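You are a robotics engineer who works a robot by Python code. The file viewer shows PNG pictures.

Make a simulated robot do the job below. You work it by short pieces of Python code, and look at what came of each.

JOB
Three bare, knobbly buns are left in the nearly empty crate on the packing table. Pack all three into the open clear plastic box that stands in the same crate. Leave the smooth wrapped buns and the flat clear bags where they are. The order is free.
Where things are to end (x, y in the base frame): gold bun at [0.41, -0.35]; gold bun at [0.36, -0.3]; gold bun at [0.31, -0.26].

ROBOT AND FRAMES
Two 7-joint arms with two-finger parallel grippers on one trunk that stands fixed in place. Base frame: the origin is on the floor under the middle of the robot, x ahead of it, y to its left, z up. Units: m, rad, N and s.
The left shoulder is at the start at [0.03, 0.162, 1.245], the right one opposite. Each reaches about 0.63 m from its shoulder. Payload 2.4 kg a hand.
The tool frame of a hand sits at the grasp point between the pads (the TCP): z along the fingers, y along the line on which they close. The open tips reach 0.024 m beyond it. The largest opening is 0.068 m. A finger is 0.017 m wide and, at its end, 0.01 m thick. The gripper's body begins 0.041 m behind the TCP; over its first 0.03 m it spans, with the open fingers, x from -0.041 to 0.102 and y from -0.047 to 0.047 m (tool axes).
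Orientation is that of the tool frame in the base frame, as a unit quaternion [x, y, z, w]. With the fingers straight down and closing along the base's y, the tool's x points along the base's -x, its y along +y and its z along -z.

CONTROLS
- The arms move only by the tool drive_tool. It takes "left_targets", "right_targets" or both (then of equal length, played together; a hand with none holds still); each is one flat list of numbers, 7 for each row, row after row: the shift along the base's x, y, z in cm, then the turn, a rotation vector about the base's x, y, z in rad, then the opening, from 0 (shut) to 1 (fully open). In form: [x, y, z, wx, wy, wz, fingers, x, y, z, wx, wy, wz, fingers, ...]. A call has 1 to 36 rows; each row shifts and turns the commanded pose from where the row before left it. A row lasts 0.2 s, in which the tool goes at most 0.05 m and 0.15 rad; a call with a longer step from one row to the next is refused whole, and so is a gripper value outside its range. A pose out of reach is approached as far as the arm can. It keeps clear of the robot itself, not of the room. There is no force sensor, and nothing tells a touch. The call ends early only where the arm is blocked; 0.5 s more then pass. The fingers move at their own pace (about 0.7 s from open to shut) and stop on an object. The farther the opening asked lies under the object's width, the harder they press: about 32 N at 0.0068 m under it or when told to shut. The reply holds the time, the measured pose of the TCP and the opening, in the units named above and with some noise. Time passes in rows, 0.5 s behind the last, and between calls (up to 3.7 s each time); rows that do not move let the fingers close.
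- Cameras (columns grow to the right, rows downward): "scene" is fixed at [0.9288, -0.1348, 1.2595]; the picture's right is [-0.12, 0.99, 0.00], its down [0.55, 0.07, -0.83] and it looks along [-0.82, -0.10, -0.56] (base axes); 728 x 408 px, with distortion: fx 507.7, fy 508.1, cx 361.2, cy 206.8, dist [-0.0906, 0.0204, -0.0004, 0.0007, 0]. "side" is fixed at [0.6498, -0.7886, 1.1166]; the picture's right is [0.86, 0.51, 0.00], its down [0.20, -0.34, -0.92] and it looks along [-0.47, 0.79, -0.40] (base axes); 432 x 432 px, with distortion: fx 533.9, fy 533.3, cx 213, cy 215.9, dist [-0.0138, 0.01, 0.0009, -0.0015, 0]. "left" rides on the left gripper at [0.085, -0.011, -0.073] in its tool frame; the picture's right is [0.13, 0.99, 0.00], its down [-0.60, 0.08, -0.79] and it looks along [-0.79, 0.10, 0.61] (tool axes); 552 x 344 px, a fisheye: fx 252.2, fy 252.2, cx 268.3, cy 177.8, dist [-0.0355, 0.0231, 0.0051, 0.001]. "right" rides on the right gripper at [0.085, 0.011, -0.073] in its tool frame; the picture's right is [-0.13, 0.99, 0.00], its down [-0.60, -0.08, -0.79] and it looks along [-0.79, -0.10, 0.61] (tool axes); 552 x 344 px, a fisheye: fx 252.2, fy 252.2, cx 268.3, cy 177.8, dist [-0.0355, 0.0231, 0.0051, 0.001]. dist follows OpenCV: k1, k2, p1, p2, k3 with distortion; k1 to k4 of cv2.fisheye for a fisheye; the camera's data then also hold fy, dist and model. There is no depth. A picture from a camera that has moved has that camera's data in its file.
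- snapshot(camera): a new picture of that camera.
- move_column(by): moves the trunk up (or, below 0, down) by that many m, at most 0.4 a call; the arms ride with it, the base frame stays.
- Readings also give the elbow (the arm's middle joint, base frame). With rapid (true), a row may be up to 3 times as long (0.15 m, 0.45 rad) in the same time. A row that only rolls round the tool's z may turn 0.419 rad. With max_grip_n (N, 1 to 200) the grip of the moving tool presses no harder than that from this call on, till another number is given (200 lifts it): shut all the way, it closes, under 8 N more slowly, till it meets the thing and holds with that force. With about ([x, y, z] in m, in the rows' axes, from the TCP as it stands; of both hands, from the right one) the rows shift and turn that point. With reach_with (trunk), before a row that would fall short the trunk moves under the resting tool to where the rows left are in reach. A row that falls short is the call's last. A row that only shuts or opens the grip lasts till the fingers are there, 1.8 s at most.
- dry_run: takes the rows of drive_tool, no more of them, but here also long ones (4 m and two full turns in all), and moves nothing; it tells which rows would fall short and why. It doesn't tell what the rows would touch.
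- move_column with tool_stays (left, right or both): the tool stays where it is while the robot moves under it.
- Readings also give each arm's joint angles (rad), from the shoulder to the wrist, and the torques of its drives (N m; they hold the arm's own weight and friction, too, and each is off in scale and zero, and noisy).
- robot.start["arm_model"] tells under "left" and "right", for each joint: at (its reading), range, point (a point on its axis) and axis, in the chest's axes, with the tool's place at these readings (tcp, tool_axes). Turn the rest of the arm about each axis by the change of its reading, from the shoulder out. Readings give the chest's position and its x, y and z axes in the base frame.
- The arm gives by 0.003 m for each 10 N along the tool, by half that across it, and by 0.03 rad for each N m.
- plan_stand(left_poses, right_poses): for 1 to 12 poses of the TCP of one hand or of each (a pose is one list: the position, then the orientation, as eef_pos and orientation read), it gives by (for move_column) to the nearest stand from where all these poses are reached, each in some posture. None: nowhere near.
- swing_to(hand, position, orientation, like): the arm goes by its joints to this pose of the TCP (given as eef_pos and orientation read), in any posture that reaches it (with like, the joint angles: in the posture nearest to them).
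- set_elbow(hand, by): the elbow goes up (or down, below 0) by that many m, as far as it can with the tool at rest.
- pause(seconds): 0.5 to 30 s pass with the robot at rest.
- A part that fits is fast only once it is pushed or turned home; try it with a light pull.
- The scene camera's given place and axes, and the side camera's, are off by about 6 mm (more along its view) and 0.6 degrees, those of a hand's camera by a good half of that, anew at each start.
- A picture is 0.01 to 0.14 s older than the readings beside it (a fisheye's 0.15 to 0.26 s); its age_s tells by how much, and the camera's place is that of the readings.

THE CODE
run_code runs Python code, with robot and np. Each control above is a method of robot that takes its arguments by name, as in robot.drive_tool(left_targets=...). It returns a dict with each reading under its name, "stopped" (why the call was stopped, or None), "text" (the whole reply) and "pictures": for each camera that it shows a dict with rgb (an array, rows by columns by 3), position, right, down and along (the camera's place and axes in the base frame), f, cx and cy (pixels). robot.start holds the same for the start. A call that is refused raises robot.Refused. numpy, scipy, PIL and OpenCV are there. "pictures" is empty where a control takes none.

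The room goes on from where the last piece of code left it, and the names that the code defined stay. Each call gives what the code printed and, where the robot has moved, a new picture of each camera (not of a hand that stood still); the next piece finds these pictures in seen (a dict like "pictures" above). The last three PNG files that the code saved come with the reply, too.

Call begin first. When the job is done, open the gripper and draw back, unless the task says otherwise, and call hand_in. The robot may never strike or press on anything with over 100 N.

Request:
begin()

```text
The code runs in /workdir/runs/start0.
t: 0.0
left_eef_pos: [0.2257, -0.0037, 1.0253]
left_orientation: [0.0, 1.0, 0.001, -0.001]
left_finger_gap: 0.0679
left_joint angles: [0.962, 0.279, -1.223, 2.185, 1.098, -2.012, 1.686]
left_joint torques: [6.06, -1.25, 2.62, 1.16, 0.0, 0.02, -0.02]
left_elbow: [0.224, 0.2047, 1.1085]
right_eef_pos: [0.1792, -0.2741, 1.0206]
right_orientation: [-0.001, 1.0, 0.0, -0.002]
right_finger_gap: 0.0682
right_joint angles: [-0.621, 1.073, 0.555, 2.52, 1.206, -1.785, 0.618]
right_joint torques: [1.34, 4.44, 2.98, 1.48, -0.03, -0.03, -0.05]
right_elbow: [-0.0141, -0.3778, 1.1526]
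trunk travel left (down, up): [-0.459, 0.391]
chest position: [0.0146, -0.0021, 1.2453]
chest axes: [[0.999, 0.0003, -0.0445], [-0.0002, 1.0, 0.0017], [0.0445, -0.0017, 0.999]]
at 0 s; pictures: scene, right, left, side
```

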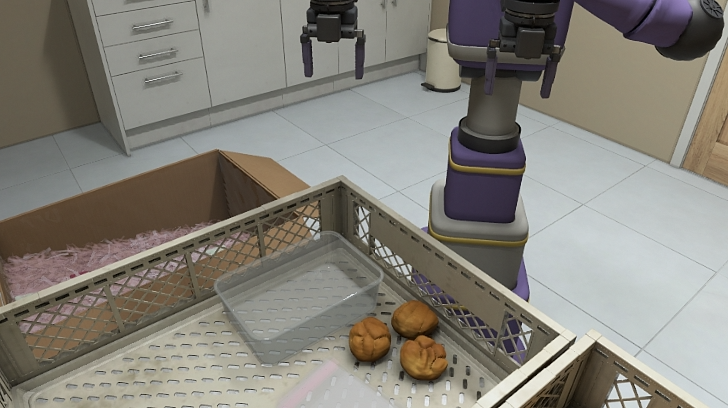

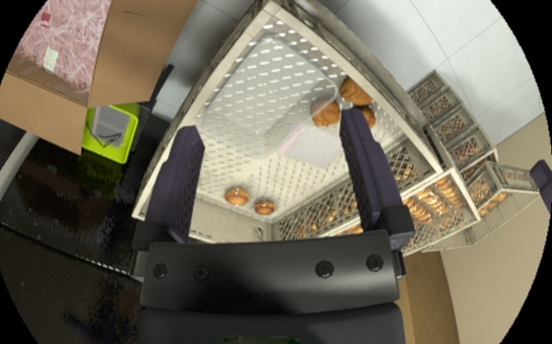

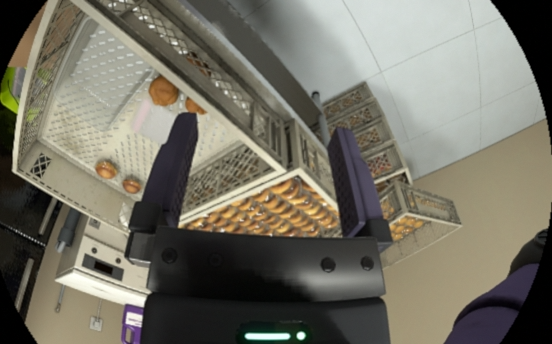

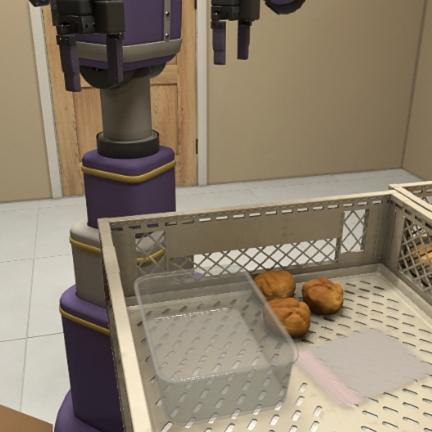

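```python
import cv2, json
from PIL import Image
print(robot.start.keys())
for k,v in robot.start['pictures'].items():
    print(k,{a:(b if a!='rgb' else b.shape) for a,b in v.items()})
print(robot.start['arm_model'])
P=robot.start['pictures']
def save(name,rgb,box=None,s=3):
    im=rgb if box is None else rgb[box[1]:box[3],box[0]:box[2]]
    Image.fromarray(cv2.resize(im,None,fx=s,fy=s,interpolation=cv2.INTER_CUBIC)).save(name)
save('a.png',P['scene']['rgb'],(180,160,580,408),3)
save('b.png',P['side']['rgb'],(80,180,432,432),3)
save('c.png',P['right']['rgb'],(120,0,460,260),3)
```

```text
dict_keys(['stopped', 'text', 't', 'left_eef_pos', 'left_orientation', 'left_finger_gap', 'left_joint angles', 'left_joint torques', 'left_elbow', 'right_eef_pos', 'right_orientation', 'right_finger_gap', 'right_joint angles', 'right_joint torques', 'right_elbow', 'trunk travel left (down, up)', 'chest position', 'chest axes', 'pictures', 'arm_model'])
scene {'position': array([ 0.9288, -0.1348,  1.2595]), 'right': array([-0.1232,  0.9924,  0.    ]), 'down': array([ 0.5518,  0.0685, -0.8312]), 'along': array([-0.8248, -0.1024, -0.556 ]), 'f': 507.7, 'cx': 361.2, 'cy': 206.8, 'fy': 508.1, 'dist': array([-0.0906,  0.0204, -0.0004,  0.0007,  0.    ]), 'model': 'radial', 'age_s': 0.023, 'rgb': (408, 728, 3)}
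right {'position': array([ 0.0937, -0.2632,  1.0948]), 'right': array([ 1.269e-01,  9.919e-01, -9.000e-04]), 'down': array([ 0.6052, -0.0767,  0.7923]), 'along': array([ 0.7858, -0.1012, -0.6101]), 'f': 252.2, 'cx': 268.3, 'cy': 177.8, 'fy': 252.2, 'dist': array([-0.0355,  0.0231,  0.0051,  0.001 ]), 'model': 'fisheye', 'age_s': 0.235, 'rgb': (344, 552, 3)}
left {'position': array([ 0.1417, -0.0154,  1.1002]), 'right': array([-0.1285,  0.9917,  0.0011]), 'down': array([0.6067, 0.0778, 0.7911]), 'along': array([ 0.7845,  0.1024, -0.6117]), 'f': 252.2, 'cx': 268.3, 'cy': 177.8, 'fy': 252.2, 'dist': array([-0.0355,  0.0231,  0.0051,  0.001 ]), 'model': 'fisheye', 'age_s': 0.178, 'rgb': (344, 552, 3)}
side {'position': array([ 0.6498, -0.7886,  1.1166]), 'right': array([0.8599, 0.5105, 0.    ]), 'down': array([ 0.2028, -0.3416, -0.9177]), 'along': array([-0.4685,  0.7891, -0.3972]), 'f': 533.9, 'cx': 213.0, 'cy': 215.9, 'fy': 533.3, 'dist': array([-0.0138,  0.01  ,  0.0009, -0.0015,  0.    ]), 'model': 'radial', 'age_s': 0.048, 'rgb': (432, 432, 3)}
{'left': {'at': [0.96237, 0.27943, -1.22382, 2.1855, 1.09816, -2.01306, 1.68581], 'range': [[-1.15192, 2.96706], [-0.40143, 2.56563], [-2.56563, 2.56563], [0.03491, 2.51327], [-2.86234, 2.86234], [-2.00713, 2.00713], [-3.00197, 3.00197]], 'point': [[0.0165, 0.1032, 0.0], [0.0165, 0.1644, -0.0001], [0.0732, 0.1841, -0.0394], [0.2162, 0.2065, -0.1276], [0.2305, 0.1353, -0.1072], [0.212, 0.0007, -0.0434], [0.2145, 0.0005, -0.0984]], 'axis': [[-0.0001, -1.0, 0.0017], [0.5692, 0.0014, 0.8222], [-0.7903, -0.2749, 0.5476], [-0.4581, -0.3283, -0.826], [0.1234, 0.8968, -0.4249], [-0.9923, 0.1146, -0.0462], [-0.0463, 0.0024, 0.9989]], 'slides': [False, False, False, False, False, False, False], 'tcp': [0.2197, 0.0003, -0.2093], 'tool_axes':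 [[-0.9989, -0.0002, -0.0463], [0.0, 1.0, -0.0024], [0.0463, -0.0024, -0.9989]]}, 'right': {'at': [-0.62169, 1.0739, 0.55484, 2.52008, 1.20567, -1.7853, 0.61854], 'range': [[-1.15192, 2.96706], [-0.40143, 2.56563], [-2.56563, 2.56563], [0.03491, 2.51327], [-2.86234, 2.86234], [-2.00713, 2.00713], [-3.00197, 3.00197]], 'point': [[0.0165, -0.099, 0.0004], [0.0164, -0.1601, 0.0005], [-0.0034, -0.2232, -0.0273], [-0.0245, -0.3771, -0.0951], [0.0471, -0.3557, -0.0859], [0.1649, -0.2703, -0.0488], [0.1674, -0.2705, -0.1038]], 'axis': [[-0.0001, -1.0, 0.0017], [-0.8145, 0.0011, 0.5801], [-0.2766, -0.8797, -0.3868], [0.0043, -0.4036, 0.9149], [0.7844, 0.5688, 0.2472], [0.5808, -0.8135, 0.0287], [0.0455, -0.0028, -0.999]], 'slides': [False, False, False, False, False, False, False], 'tcp': [0.1725, -0.2708, -0.2146], 'tool_axes': [[-0.999, -0.0021, -0.0455], [-0.002, 1.0, -0.0029], [0.0455, -0.0028, -0.999]]}}
at 0 s; pictures: a.png, b.png, c.png
```

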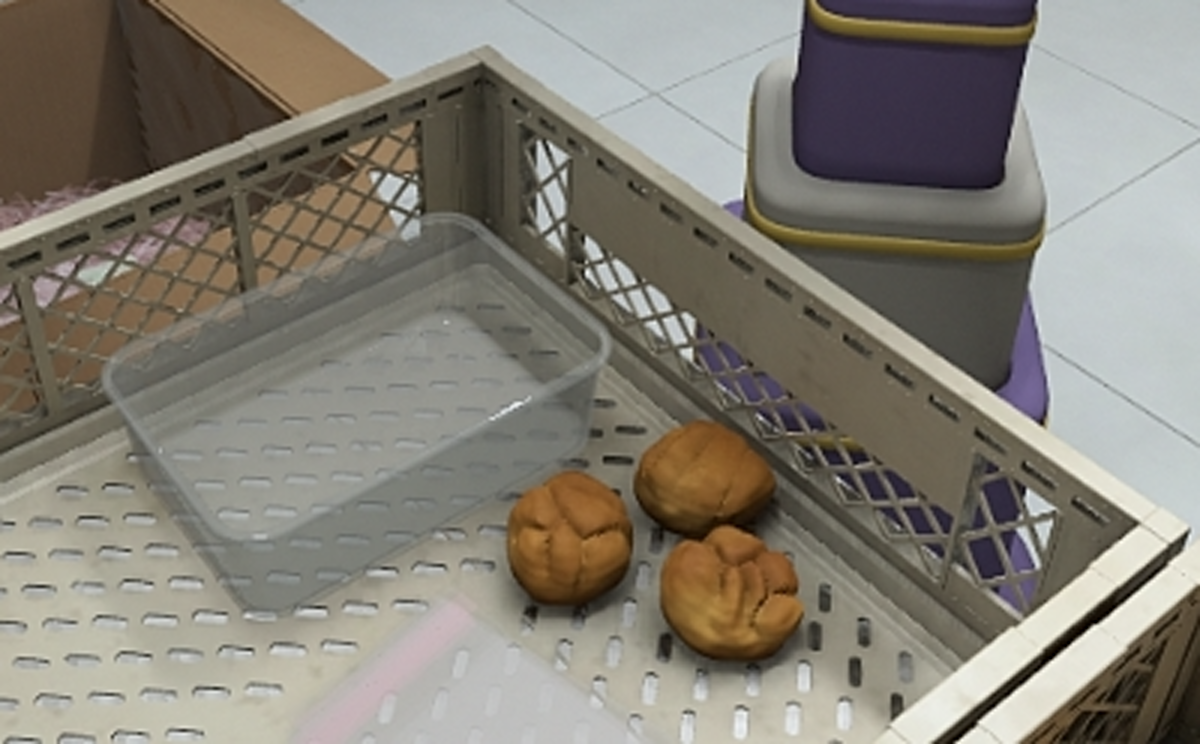

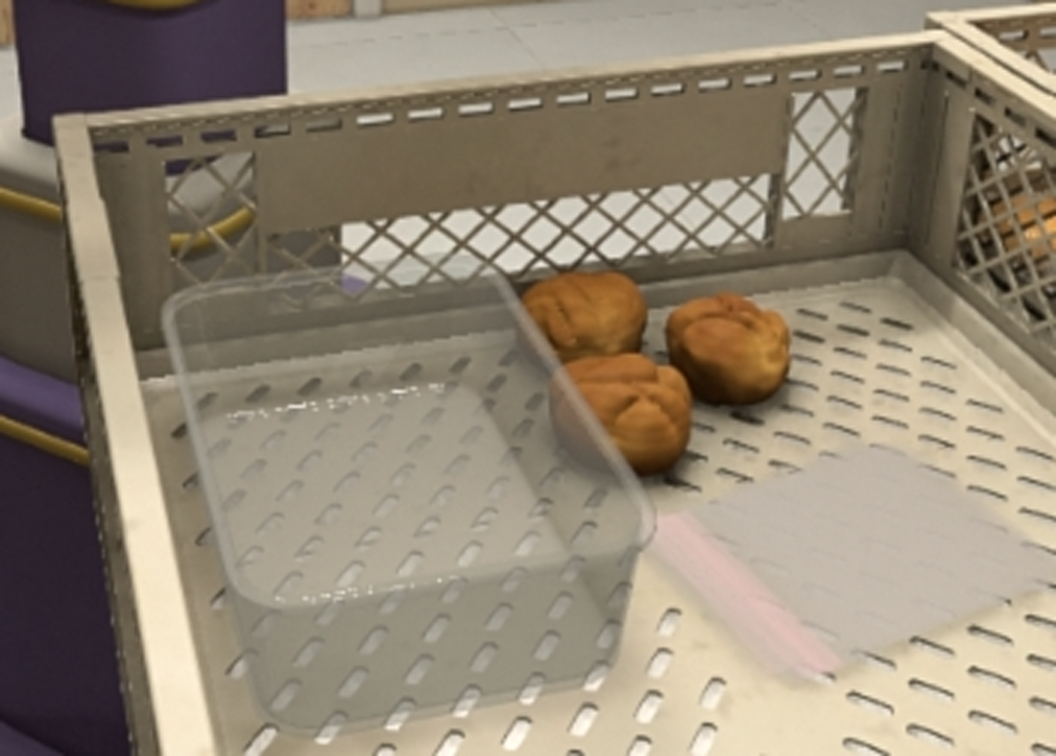

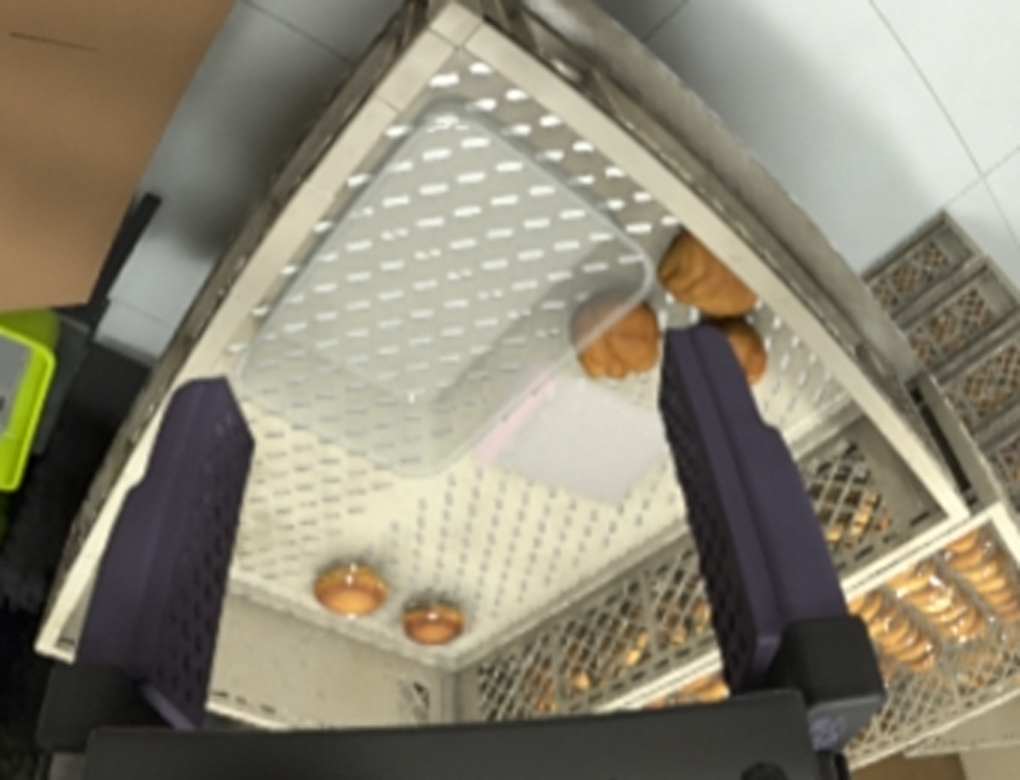

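```python
from scipy.spatial.transform import Rotation as R
def K(c): return np.array([[c['f'],0,c['cx']],[0,c.get('fy',c['f']),c['cy']],[0,0,1.]])
def Rc(c): return np.stack([c['right'],c['down'],c['along']],1)
def ray(c,uv):
    p=np.array(uv,float).reshape(1,1,2)
    if c['model']=='fisheye': n=cv2.fisheye.undistortPoints(p,K(c),np.array(c['dist'],float))
    else: n=cv2.undistortPoints(p,K(c),np.array(c['dist'],float))
    d=Rc(c)@np.array([*n.ravel(),1]); return np.array(c['position']),d/np.linalg.norm(d)
def proj(c,X):
    X=np.atleast_2d(np.array(X,float)); Xc=(X-c['position'])@Rc(c)
    if c['model']=='fisheye': uv,_=cv2.fisheye.projectPoints(Xc.reshape(-1,1,3),np.zeros(3),np.zeros(3),K(c),np.array(c['dist'],float))
    else: uv,_=cv2.projectPoints(Xc,np.zeros(3),np.zeros(3),K(c),np.array(c['dist'],float))
    return uv.reshape(-1,2)
def tri(*obs):
    A=np.zeros((3,3));b=np.zeros(3);rs=[ray(c,uv) for c,uv in obs]
    for o,d in rs:
        M=np.eye(3)-np.outer(d,d);A+=M;b+=M@o
    X=np.linalg.solve(A,b)
    return X.round(4),[round(float(np.linalg.norm(np.cross(X-o,d))),4) for o,d in rs]
def onz(c,uv,z):
    o,d=ray(c,uv);return (o+d*(z-o[2])/d[2]).round(4)
sc,sd,rt,lf=P['scene'],P['side'],P['right'],P['left']
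a=lambda u,v:(180+(u-1)/3,160+(v-1)/3)
b=lambda u,v:(80+(u-1)/3,180+(v-1)/3)
c_=lambda u,v:(120+(u-1)/3,(v-1)/3)
print('bunA',tri((sc,a(570,538)),(sd,b(622,412)),(rt,c_(615,335))))
print('bunB',tri((sc,a(705,478)),(sd,b(583,318))))
print('bunC',tri((sc,a(732,593)),(sd,b(728,348))))
print('corner near',tri((sc,a(485,48)),(sd,b(58,118)),(rt,c_(455,3))))
print('corner left',tri((sc,a(1185,525)),(sd,b(942,33))))
print('box0',tri((sc,a(450,215)),(sd,b(170,303)),(rt,c_(447,105))))
print('box1',tri((sc,a(608,347)),(sd,b(488,258)),(rt,c_(652,270))))
print('box2',tri((sc,a(255,542)),(sd,b(650,535)),(rt,c_(425,475))))
print('box3',tri((sc,a(107,375)),(sd,b(255,602)),(rt,c_(235,378))))
print('bag',tri((sc,a(457,598)),(sd,b(665,512))))
```

```text
bunA (array([ 0.4164, -0.1864,  0.6821]), [0.0025, 0.0026, 0.0012])
bunB (array([ 0.3663, -0.1203,  0.6828]), [0.004, 0.004])
bunC (array([ 0.4393, -0.1045,  0.6805]), [0.0029, 0.0029])
corner near (array([ 0.1529, -0.2676,  0.8047]), [0.0037, 0.004, 0.0008])
corner left (array([0.489 , 0.0685, 0.8043]), [0.0034, 0.0034])
box0 (array([ 0.2224, -0.2788,  0.7299]), [0.0026, 0.0026, 0.0008])
box1 (array([ 0.3329, -0.1745,  0.7345]), [0.002, 0.004, 0.0032])
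box2 (array([ 0.4845, -0.3251,  0.7345]), [0.0043, 0.0014, 0.004])
box3 (array([ 0.3802, -0.4322,  0.7321]), [0.0054, 0.0036, 0.0043])
bag (array([ 0.4571, -0.2357,  0.675 ]), [0.0003, 0.0003])
at 0 s; pictures: none, as the robot has not moved
```

```python
def ori(yaw_deg,tilt_deg=0,roll_deg=0):
    # tool x heading (camera side) yaw in base; tilt>0: hand's body leans toward tool +x
    y=np.radians(yaw_deg); x=np.array([np.cos(y),np.sin(y),0]); z=np.array([0,0,-1.]); yy=np.cross(z,x)
    M=np.stack([x,yy,z],1)
    return R.from_matrix(M)*R.from_euler('y',-tilt_deg,degrees=True)*R.from_euler('x',roll_deg,degrees=True)
print(ori(180).as_quat(), ori(-45,20).as_matrix().round(2))
for yaw in (180,135,90,45,0,-45,-90,-135):
    ps=[[*p,*ori(yaw).as_quat()] for p in ([0.416,-0.186,0.69],[0.44,-0.105,0.69],[0.41,-0.35,0.69],[0.31,-0.26,0.69],[0.4,-0.2,0.86])]
    try:
        r=robot.plan_stand(right_poses=[list(map(float,p)) for p in ps]); print(yaw,r['text'])
    except Exception as e: print(yaw,e)
```

```text
[6.123234e-17 1.000000e+00 0.000000e+00 0.000000e+00] [[ 0.66 -0.71 -0.24]
 [-0.66 -0.71  0.24]
 [-0.34  0.   -0.94]]
180 by: -0.4
135 by: -0.4
90 by: -0.4
45 by: -0.4
0 by: -0.4
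-45 by: -0.4
-90 by: -0.4
-135 by: -0.4
at 0 s; pictures: scene, side
```

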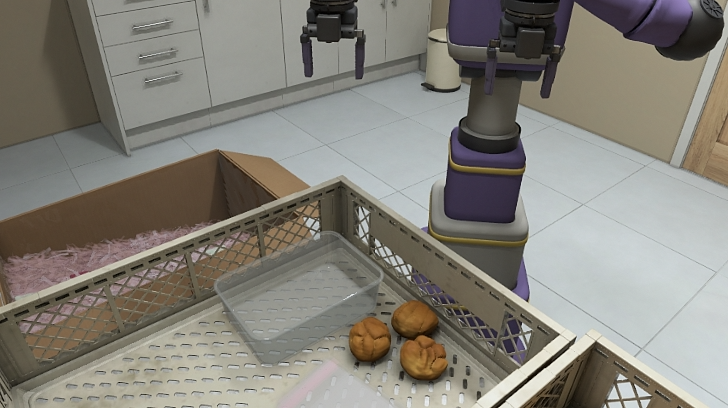

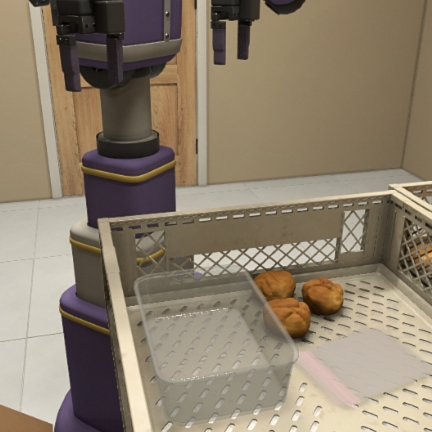

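```python
S=dict(robot.start)
def upd(r):
    for k,v in r.items():
        if k!='pictures': S[k]=v
    return r
def pose(h='right'): return np.array(S[h+'_eef_pos'],float),R.from_quat(S[h+'_orientation'])
G={'left':1.0,'right':1.0}
def rows_for(p0,r0,p1,r1,g,step=0.025,astep=0.12):
    d=np.array(p1,float)-p0; w=(r1*r0.inv()).as_rotvec()
    n=int(max(1,np.ceil(np.linalg.norm(d)/step),np.ceil(np.linalg.norm(w)/astep)))
    return [[*(d/n*100),*(w/n),g] for _ in range(n)]
def flat(rows): return [float(x) for r in rows for x in r]
def show(h='right'):
    p,r=pose(h); M=r.as_matrix()
    print(h,'pos',p.round(4),'x',M[:,0].round(3),'z',M[:,2].round(3),'gap',S[h+'_finger_gap'],'stopped',S.get('stopped'),'\n  q',S[h+'_joint angles'],'elbow',S[h+'_elbow'],'tau',S[h+'_joint torques'])
def goto(p1,r1=None,h='right',g=None,step=0.025,astep=0.12,dry=False,quiet=False,**kw):
    p0,r0=pose(h)
    if r1 is None: r1=r0
    if p1 is None: p1=p0
    if g is None: g=G[h]
    rows=rows_for(p0,r0,p1,r1,g,step,astep)
    if dry:
        r=robot.dry_run(**{h+'_targets':flat(rows[:36])}); print(r['text']); return r
    G[h]=g
    while rows:
        r=upd(robot.drive_tool(**{h+'_targets':flat(rows[:36])},**kw)); rows=rows[36:]
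        if r['stopped']: print(r['text']); break
    if not quiet: show(h)
    return r
r=goto([0.2257,0.25,1.10],h='left')
print(r['text'])
r=goto([0.28,-0.2741,1.08])
r=upd(robot.move_column(by=-0.14)); print(r['text'])
```

```text
left pos [0.2263 0.2504 1.0986] x [-1.     0.     0.002] z [-0.002 -0.002 -1.   ] gap 0.0679 stopped None 
  q [1.253, 1.552, -1.101, 2.409, 1.649, -1.648, 0.859] elbow [0.0614, 0.3998, 1.2499] tau [3.26, 1.51, 2.49, -0.28, -0.09, -0.1, 0.05]
t: 2.7
left_eef_pos: [0.2263, 0.2504, 1.0986]
left_orientation: [0.0, 1.0, -0.001, -0.001]
left_finger_gap: 0.0679
left_joint angles: [1.253, 1.552, -1.101, 2.409, 1.649, -1.648, 0.859]
left_joint torques: [3.26, 1.51, 2.49, -0.28, -0.09, -0.1, 0.05]
left_elbow: [0.0614, 0.3998, 1.2499]
right_eef_pos: [0.1799, -0.274, 1.0227]
right_orientation: [-0.001, 1.0, 0.0, -0.003]
right_finger_gap: 0.0682
right_joint angles: [-0.618, 1.079, 0.552, 2.512, 1.21, -1.782, 0.614]
right_joint torques: [1.81, 4.92, 2.86, 1.29, -0.03, -0.01, -0.03]
right_elbow: [-0.0119, -0.3802, 1.1516]
left joints allow a turn about the tool's z of: [3.84, -2.094]
trunk travel left (down, up): [-0.459, 0.391]
chest position: [0.0131, 0.0003, 1.2462]
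chest axes: [[0.9991, 0.0, -0.0436], [0.0, 1.0, -0.0002], [0.0436, 0.0002, 0.9991]]
right pos [ 0.2786 -0.2736  1.0792] x [-1.    -0.002  0.006] z [-0.006  0.002 -1.   ] gap 0.0682 stopped None 
  q [-0.489, 1.874, 0.391, 2.129, 1.714, -1.299, 0.672] elbow [0.0901, -0.3877, 1.3037] tau [5.07, 4.53, 3.74, -0.23, -0.08, -0.07, -0.04]
t: 7.1
left_eef_pos: [0.2259, 0.2513, 0.9619]
left_orientation: [0.0, 1.0, 0.001, -0.001]
left_finger_gap: 0.0679
left_joint angles: [0.925, 1.635, -0.71, 2.477, 1.684, -1.604, 0.862]
left_joint torques: [2.11, 3.16, 2.35, -0.88, -0.1, 0.05, -0.03]
left_elbow: [0.0603, 0.4021, 1.1158]
right_eef_pos: [0.2784, -0.2724, 0.9399]
right_orientation: [-0.001, 1.0, 0.001, -0.002]
right_finger_gap: 0.0682
right_joint angles: [-0.23, 1.901, 0.171, 2.203, 1.726, -1.246, 0.688]
right_joint torques: [4.04, 5.81, 3.95, -0.68, -0.09, 0.05, -0.07]
right_elbow: [0.0963, -0.383, 1.1729]
trunk travel left (down, up): [-0.319, 0.531]
chest position: [0.0289, -0.0002, 1.1065]
chest axes: [[0.9944, 0.0, -0.1058], [0.0, 1.0, 0.0], [0.1058, 0.0, 0.9944]]
at 7 s; pictures: scene, right, left, side
```

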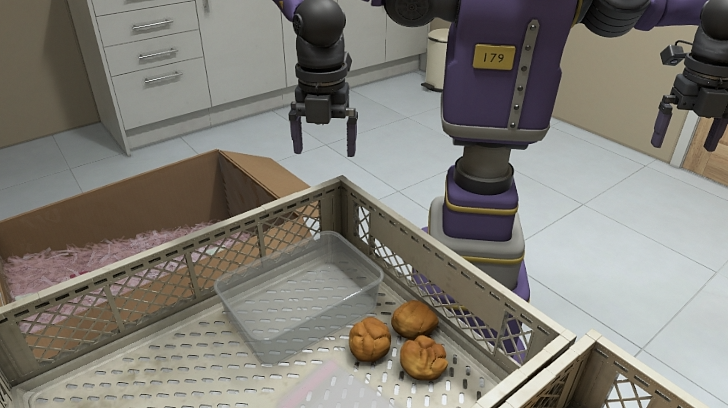

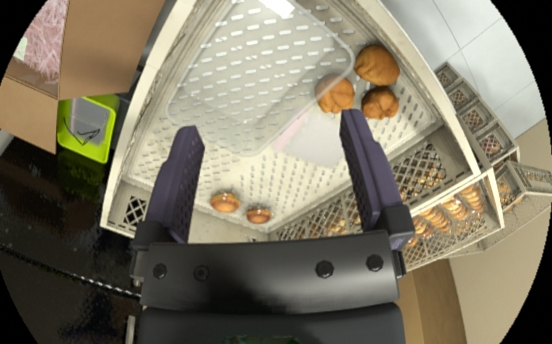

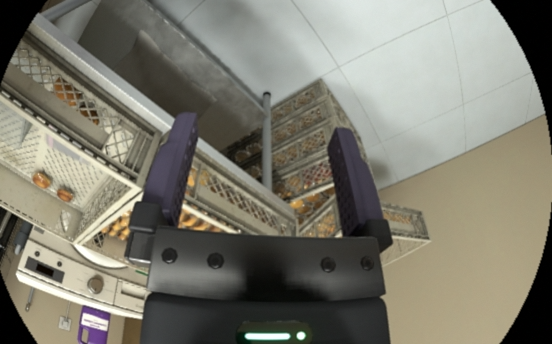

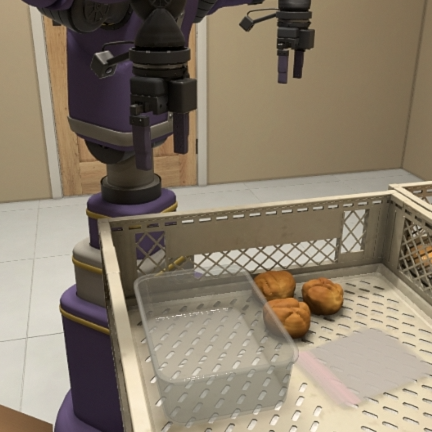

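```python
V=[]  # hand views of the untouched scene
V.append(seen['right'])
save('a.png',seen['side']['rgb'],(60,0,260,200),5)
save('b.png',seen['scene']['rgb'],(240,0,420,170),5)
goto([0.36,-0.18,0.94])
r=upd(robot.move_column(by=-0.12,tool_stays='right')); print(r['text'])
```

```text
right pos [ 0.3585 -0.1812  0.9409] x [-1.    -0.004  0.006] z [-0.006 -0.    -1.   ] gap 0.0682 stopped None 
  q [-0.782, 2.403, 0.658, 1.904, 1.953, -1.063, 0.833] elbow [0.2029, -0.3121, 1.2036] tau [6.99, 1.69, 3.45, -1.39, -0.03, 0.07, -0.12]
t: 11.2
left_eef_pos: [0.2316, 0.2523, 0.8351]
left_orientation: [0.0, 1.0, -0.002, -0.016]
left_finger_gap: 0.0679
left_joint angles: [0.628, 1.805, -0.445, 2.522, 1.726, -1.422, 0.836]
left_joint torques: [2.37, 4.6, 2.1, -0.71, -0.01, -0.03, 0.04]
left_elbow: [0.0682, 0.3963, 1.0328]
right_eef_pos: [0.3591, -0.1786, 0.9406]
right_orientation: [-0.001, 1.0, 0.0, -0.003]
right_finger_gap: 0.0682
right_joint angles: [-0.405, 2.353, 0.789, 1.873, 2.18, -1.419, 0.768]
right_joint torques: [5.92, 2.9, 3.32, -1.89, -0.06, -0.03, -0.1]
right_elbow: [0.1818, -0.317, 1.1254]
trunk travel left (down, up): [-0.199, 0.651]
chest position: [0.0493, 0.0014, 0.9874]
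chest axes: [[0.9822, -0.0001, -0.1878], [0.0, 1.0, -0.0006], [0.1878, 0.0006, 0.9822]]
at 11 s; pictures: scene, right, left, side, a.png, b.png
```

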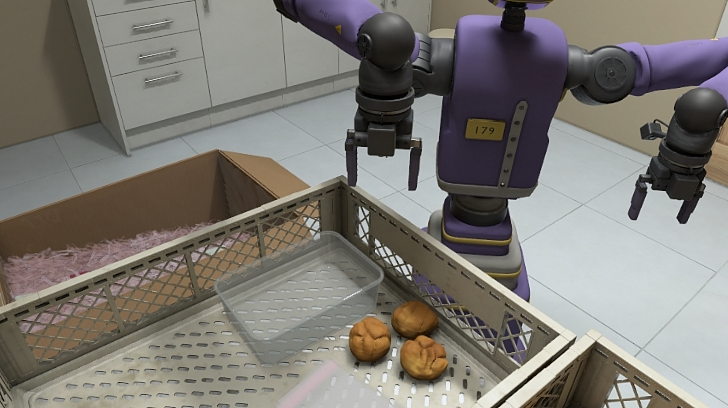

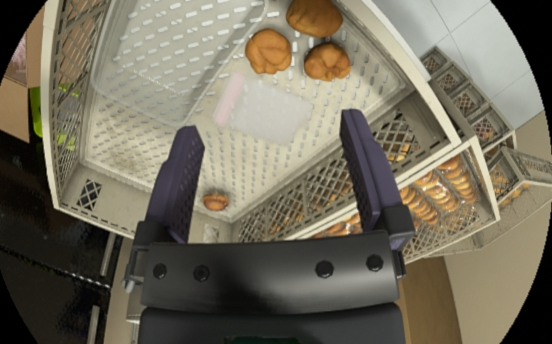

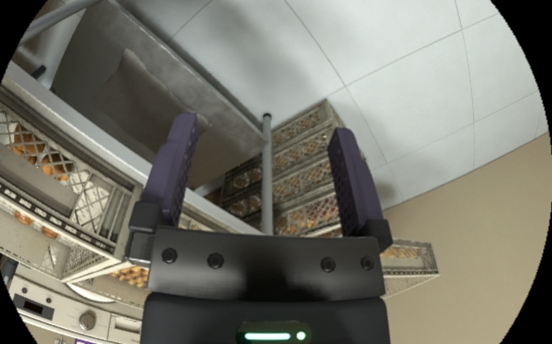

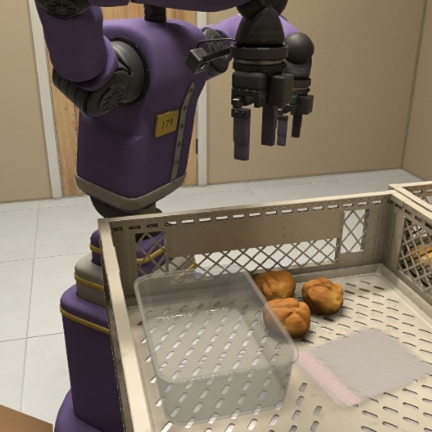

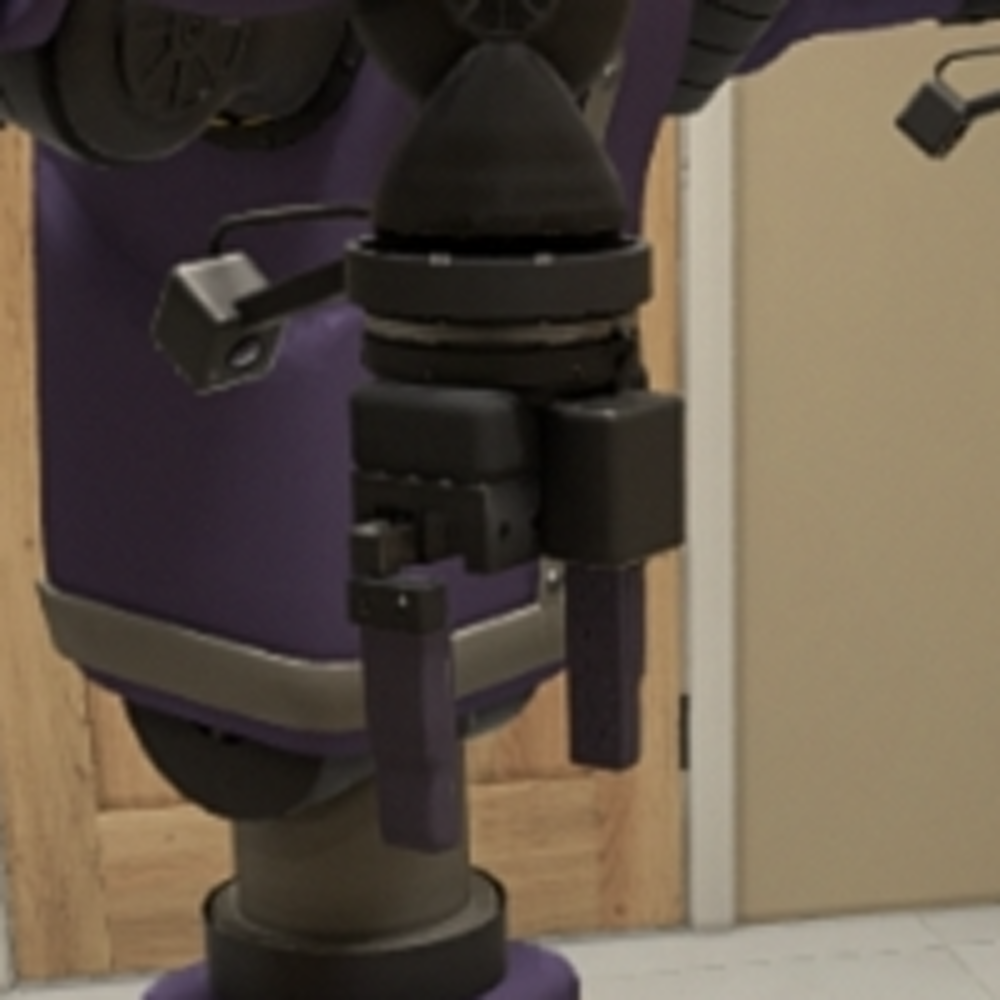

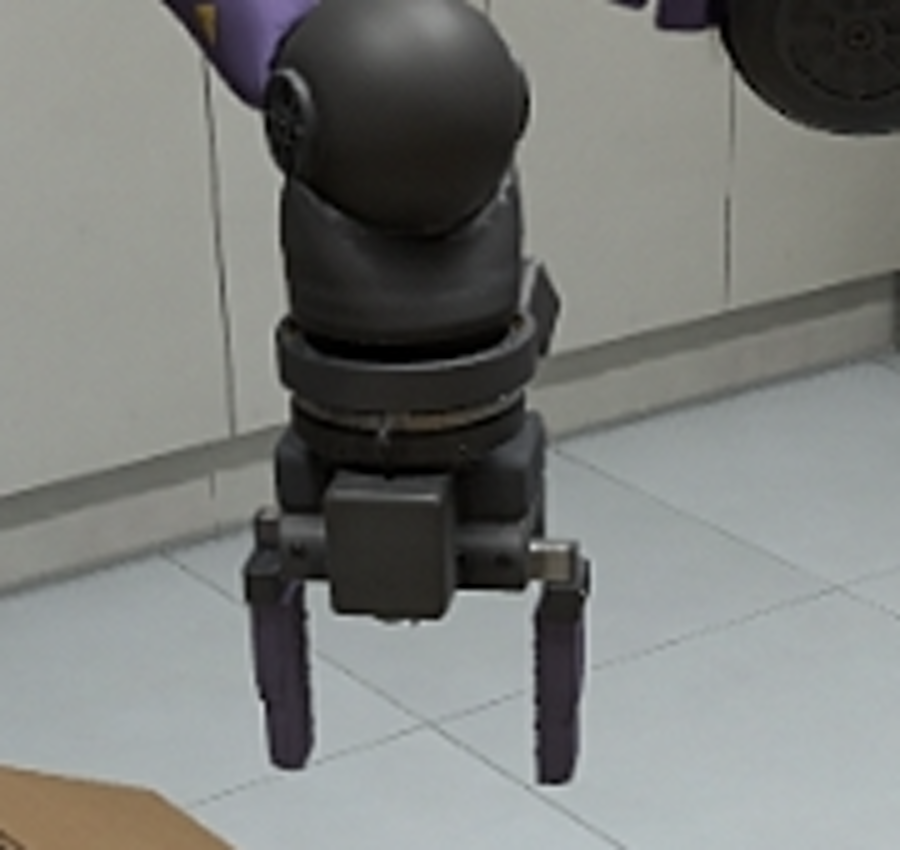

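```python
V.append(seen['right'])
def snap(c='right'):
    r=upd(robot.snapshot(camera=c)); return r['pictures'][c]
CAM=np.array([0.085,0.011,-0.073])
def campose(cpos,yaw,tilt):
    r=ori(yaw,tilt); return np.array(cpos)-r.apply(CAM),r
goto([0.37,-0.17,0.90],ori(250))
p,r=campose([0.43,-0.16,0.92],315,-25); print(p)
goto(p,r,dry=True)
```

```text
right pos [ 0.3689 -0.1725  0.8991] x [-0.339 -0.941 -0.004] z [ 0.002  0.004 -1.   ] gap 0.0682 stopped None 
  q [-0.616, 2.311, 0.925, 1.901, 2.026, -1.388, -0.363] elbow [0.2048, -0.3265, 1.0941] tau [7.27, 2.07, 3.89, -1.13, -0.02, -0.03, -0.04]
[ 0.40512043 -0.11956408  0.81791698]
every row is in reach
at 14 s; pictures: scene, right, side
```

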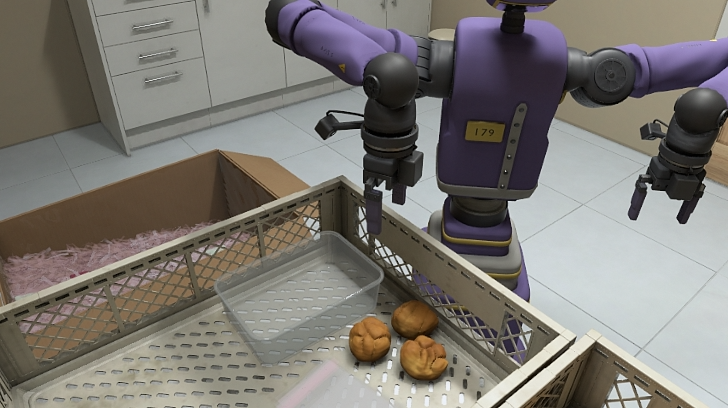

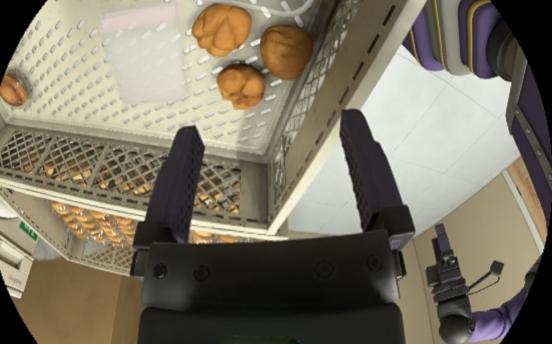

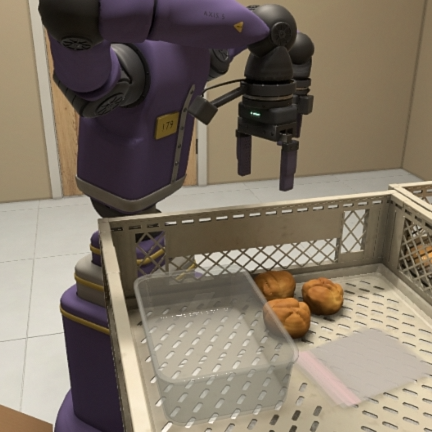

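```python
V.append(seen['right'])
p,r=campose([0.43,-0.16,0.935],315,-25)
goto(p,r); robot.pause(seconds=0.5)
V.append(snap()); save('a.png',V[-1]['rgb'],(140,0,400,220),4)
```

```text
right pos [ 0.4067 -0.1191  0.8322] x [ 0.637 -0.647  0.42 ] z [ 0.297 -0.298 -0.907] gap 0.0682 stopped None 
  q [-1.091, 2.553, 1.264, 1.962, 1.367, -1.578, -0.99] elbow [0.2726, -0.2752, 1.0309] tau [7.62, 0.04, 3.73, -0.18, -0.4, -0.11, -0.04]
at 17 s; pictures: scene, right, side, a.png
```

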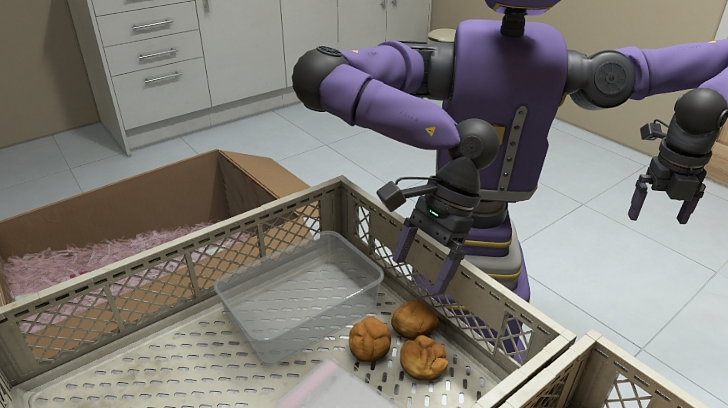

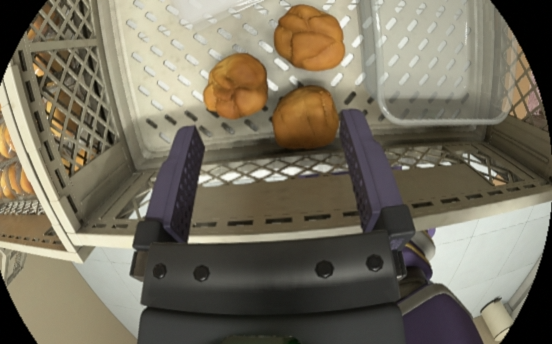

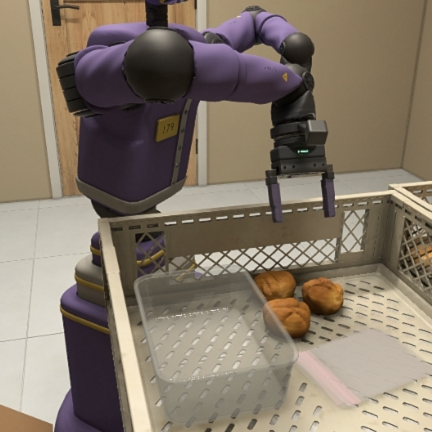

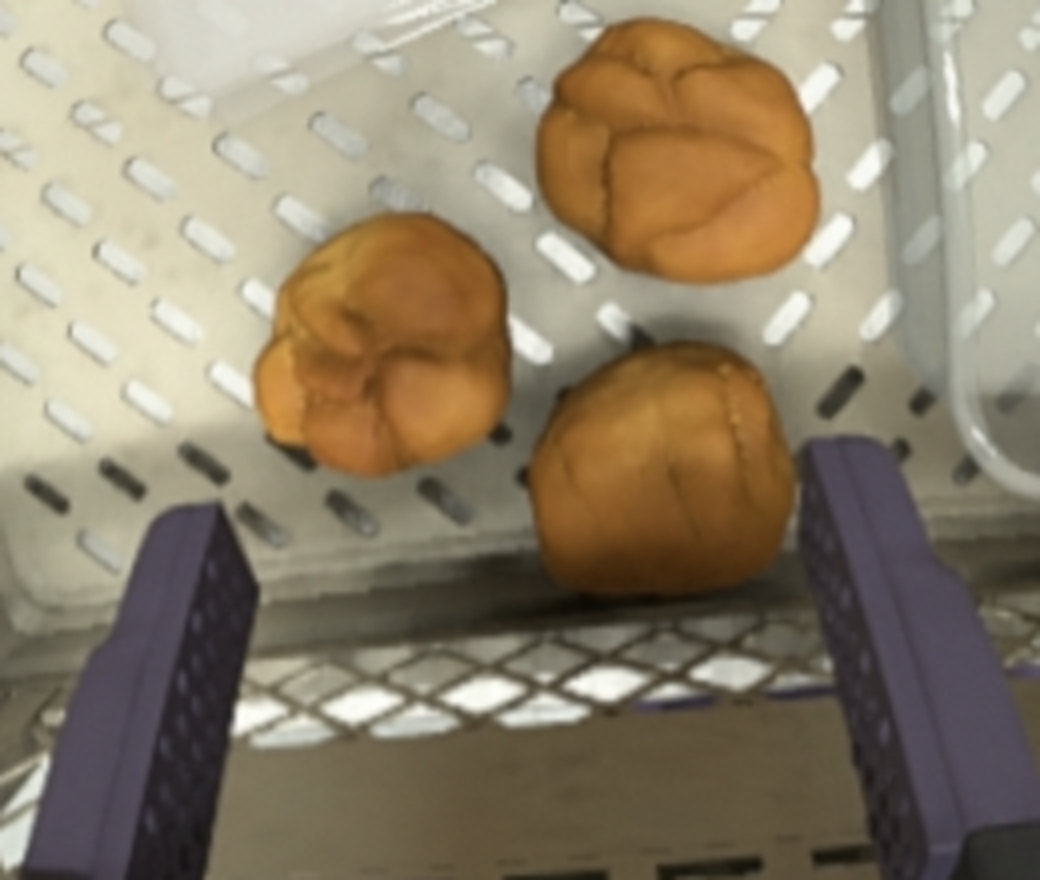

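```python
O=np.array([0.153,-0.268]); U=np.array([1,1])/2**.5; W=np.array([1,-1])/2**.5
def uv(p): d=np.array(p[:2])-O; return np.array([d@U,d@W]).round(4)
def xyz(u,v,z): return np.array([*(O+u*U+v*W),z])
goto(xyz(0.28,0.13,0.83),ori(315,-20))
goto(xyz(0.28,0.13,0.775),ori(315,-20)); robot.pause(seconds=0.5)
V.append(snap()); save('a.png',V[-1]['rgb'],(120,0,440,240),3)
def ortho(c,z,x0=0.30,x1=0.50,y0=-0.25,y1=-0.05,res=0.00025):
    # top view: up = +x, left = +y
    xs=np.arange(x1,x0,-res); ys=np.arange(y1,y0,-res)
    X,Y=np.meshgrid(xs,ys,indexing='ij'); pts=np.stack([X.ravel(),Y.ravel(),np.full(X.size,z)],1)
    Xc=(pts-c['position'])@Rc(c)
    d=np.array(c['dist'])
    if c['model']=='fisheye':
        rr=np.hypot(Xc[:,0],Xc[:,1])+1e-12; th=np.arctan2(rr,Xc[:,2]); td=th*(1+d[0]*th**2+d[1]*th**4+d[2]*th**6+d[3]*th**8)
        m=np.stack([c['cx']+c['f']*td*Xc[:,0]/rr,c['cy']+c['fy']*td*Xc[:,1]/rr],1)
    else: m=proj(c,pts)
    m=m.reshape(*X.shape,2).astype(np.float32)
    im=cv2.remap(c['rgb'],m[...,0],m[...,1],cv2.INTER_CUBIC).copy()
    for x in np.arange(np.ceil(x0*50)/50,x1,0.02):
        i=int(round((x1-x)/res)); cv2.line(im,(0,i),(12,i),(255,0,0),1); cv2.putText(im,'%.2f'%x,(14,i+4),0,0.4,(255,0,0),1)
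    for y in np.arange(np.ceil(y0*50)/50,y1,0.02):
        j=int(round((y1-y)/res)); cv2.line(im,(j,0),(j,12),(255,0,0),1); cv2.putText(im,'%.2f'%y,(j-20,24),0,0.4,(255,0,0),1)
    return im
Image.fromarray(np.hstack([ortho(V[-2],0.682),ortho(V[-1],0.682)])).save('b.png')
```

```text
right pos [ 0.4408 -0.1611  0.8313] x [ 0.666 -0.665  0.338] z [ 0.237 -0.241 -0.941] gap 0.0682 stopped None 
  q [-1.051, 2.475, 1.154, 1.756, 1.45, -1.414, -1.281] elbow [0.2605, -0.2885, 1.0375] tau [8.84, 0.7, 3.88, -0.46, -0.37, -0.14, -0.04]
right pos [ 0.4433 -0.162   0.7749] x [ 0.663 -0.665  0.345] z [ 0.245 -0.242 -0.939] gap 0.0682 stopped None 
  q [-1.154, 2.522, 1.038, 1.724, 1.346, -1.258, -1.201] elbow [0.2709, -0.2819, 1.0169] tau [9.04, 0.19, 4.02, -0.42, -0.27, -0.11, -0.09]
at 20 s; pictures: scene, right, side, a.png, b.png
```

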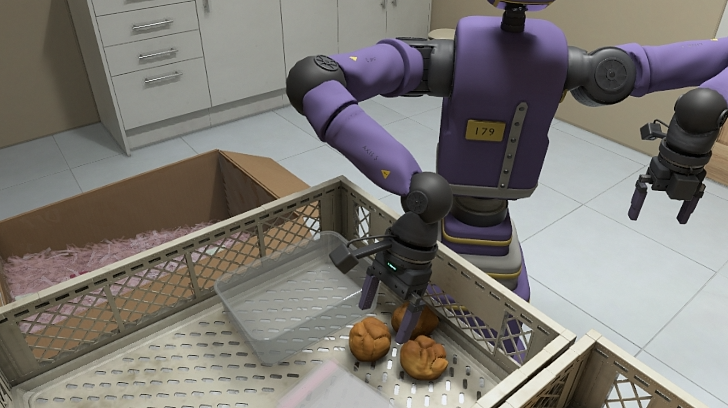

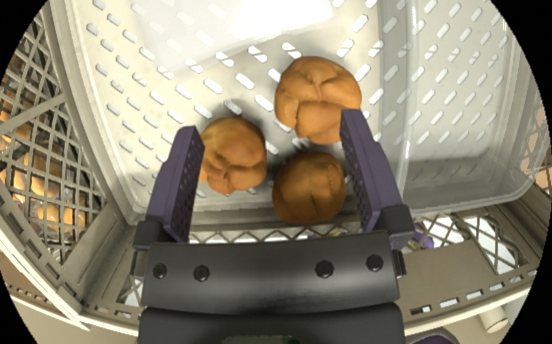

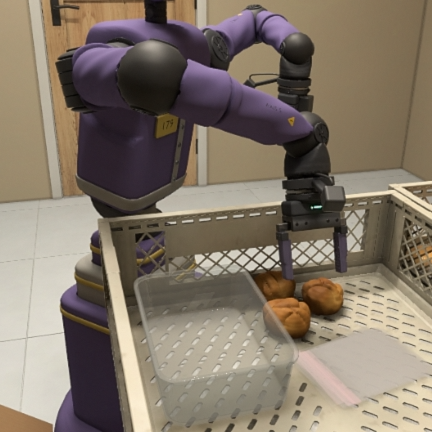

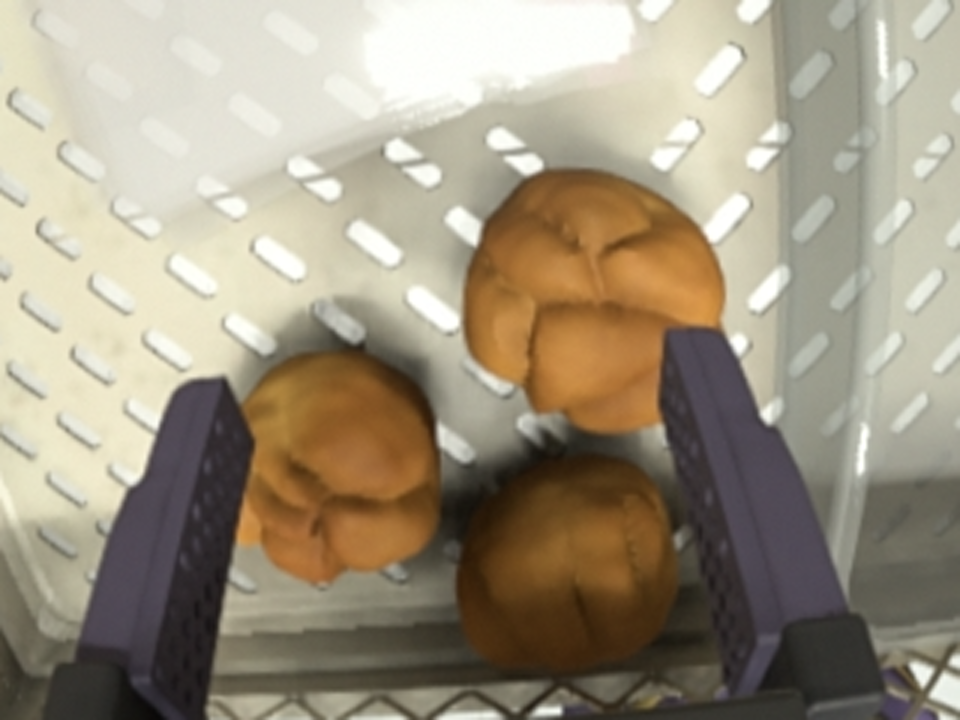

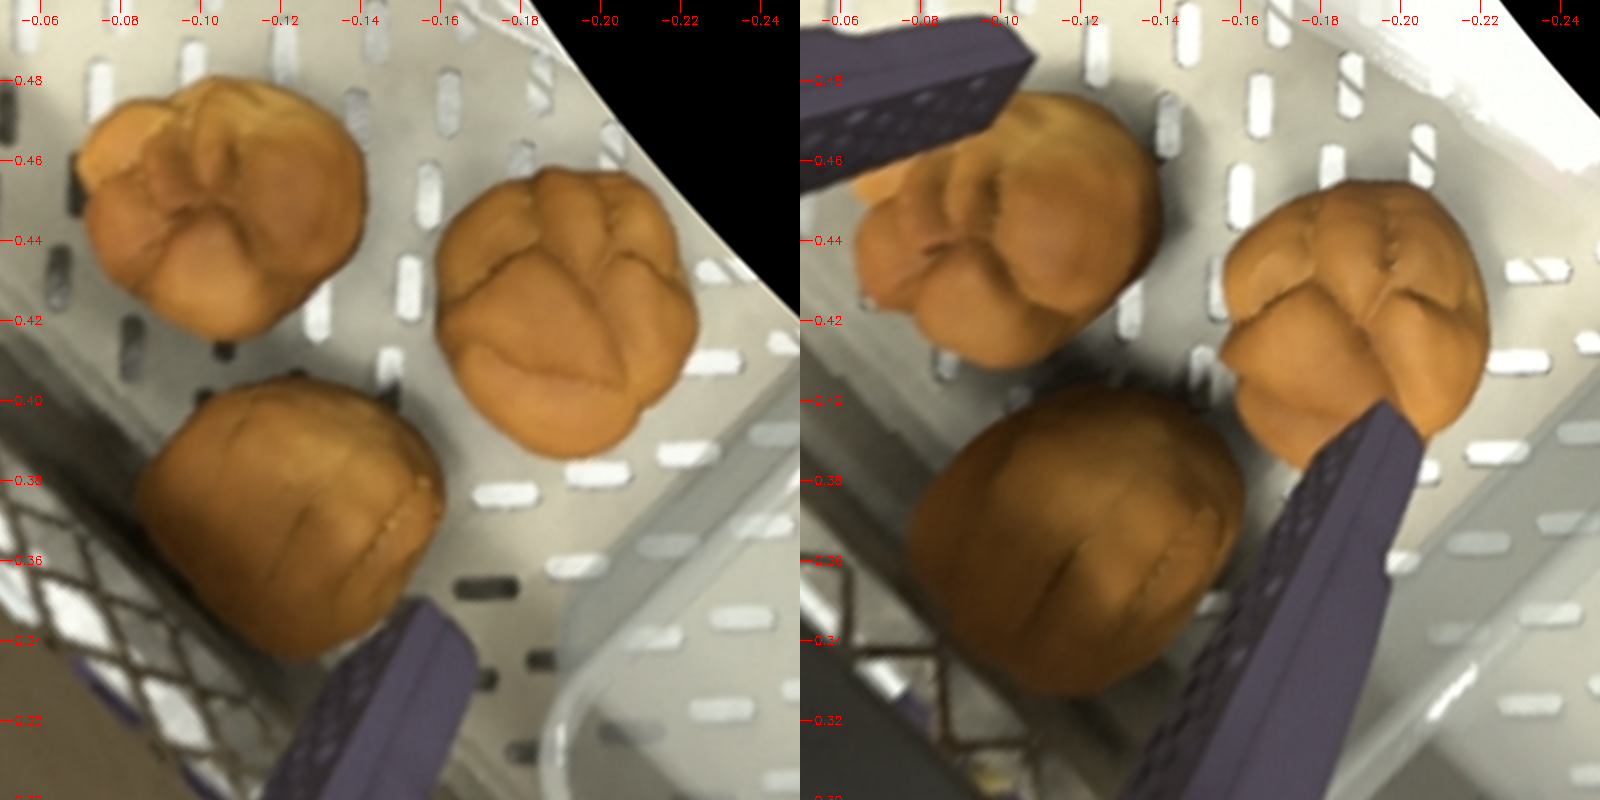

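```python
ims=[ortho(c,0.675,0.28,0.56,-0.32,-0.04,0.0005) for c in V]+[ortho(P['scene'],0.675,0.28,0.56,-0.32,-0.04,0.0005)]
print(len(ims),ims[0].shape)
Image.fromarray(np.vstack([np.hstack(ims[:3]),np.hstack(ims[3:6])])).save('a.png')
c=V[-1]; p,r=pose()
print(r.inv().apply(c['position']-p), (r.inv().as_matrix()@Rc(c)).T.round(4))
im=cv2.resize(c['rgb'],None,fx=4,fy=4,interpolation=cv2.INTER_CUBIC)
for sy in (-1,1):
  for x in (-0.0085,0.0085):
    for y in (0.0341,0.0441):
      for z in (0.024,0.0,-0.024):
        q=proj(c,p+r.apply([x,sy*y,z]))[0]; cv2.circle(im,(int(q[0]*4+1.5),int(q[1]*4+1.5)),3,(0,255,0),-1)
Image.fromarray(im[350:1100,480:1750]).save('b.png')
```

```text
6 (560, 560, 3)
[ 0.0856345   0.01156744 -0.07341074] [[-1.278e-01  9.918e-01  4.000e-04]
 [-6.031e-01 -7.740e-02 -7.939e-01]
 [-7.873e-01 -1.018e-01  6.079e-01]]
at 20 s; pictures: a.png, b.png
```

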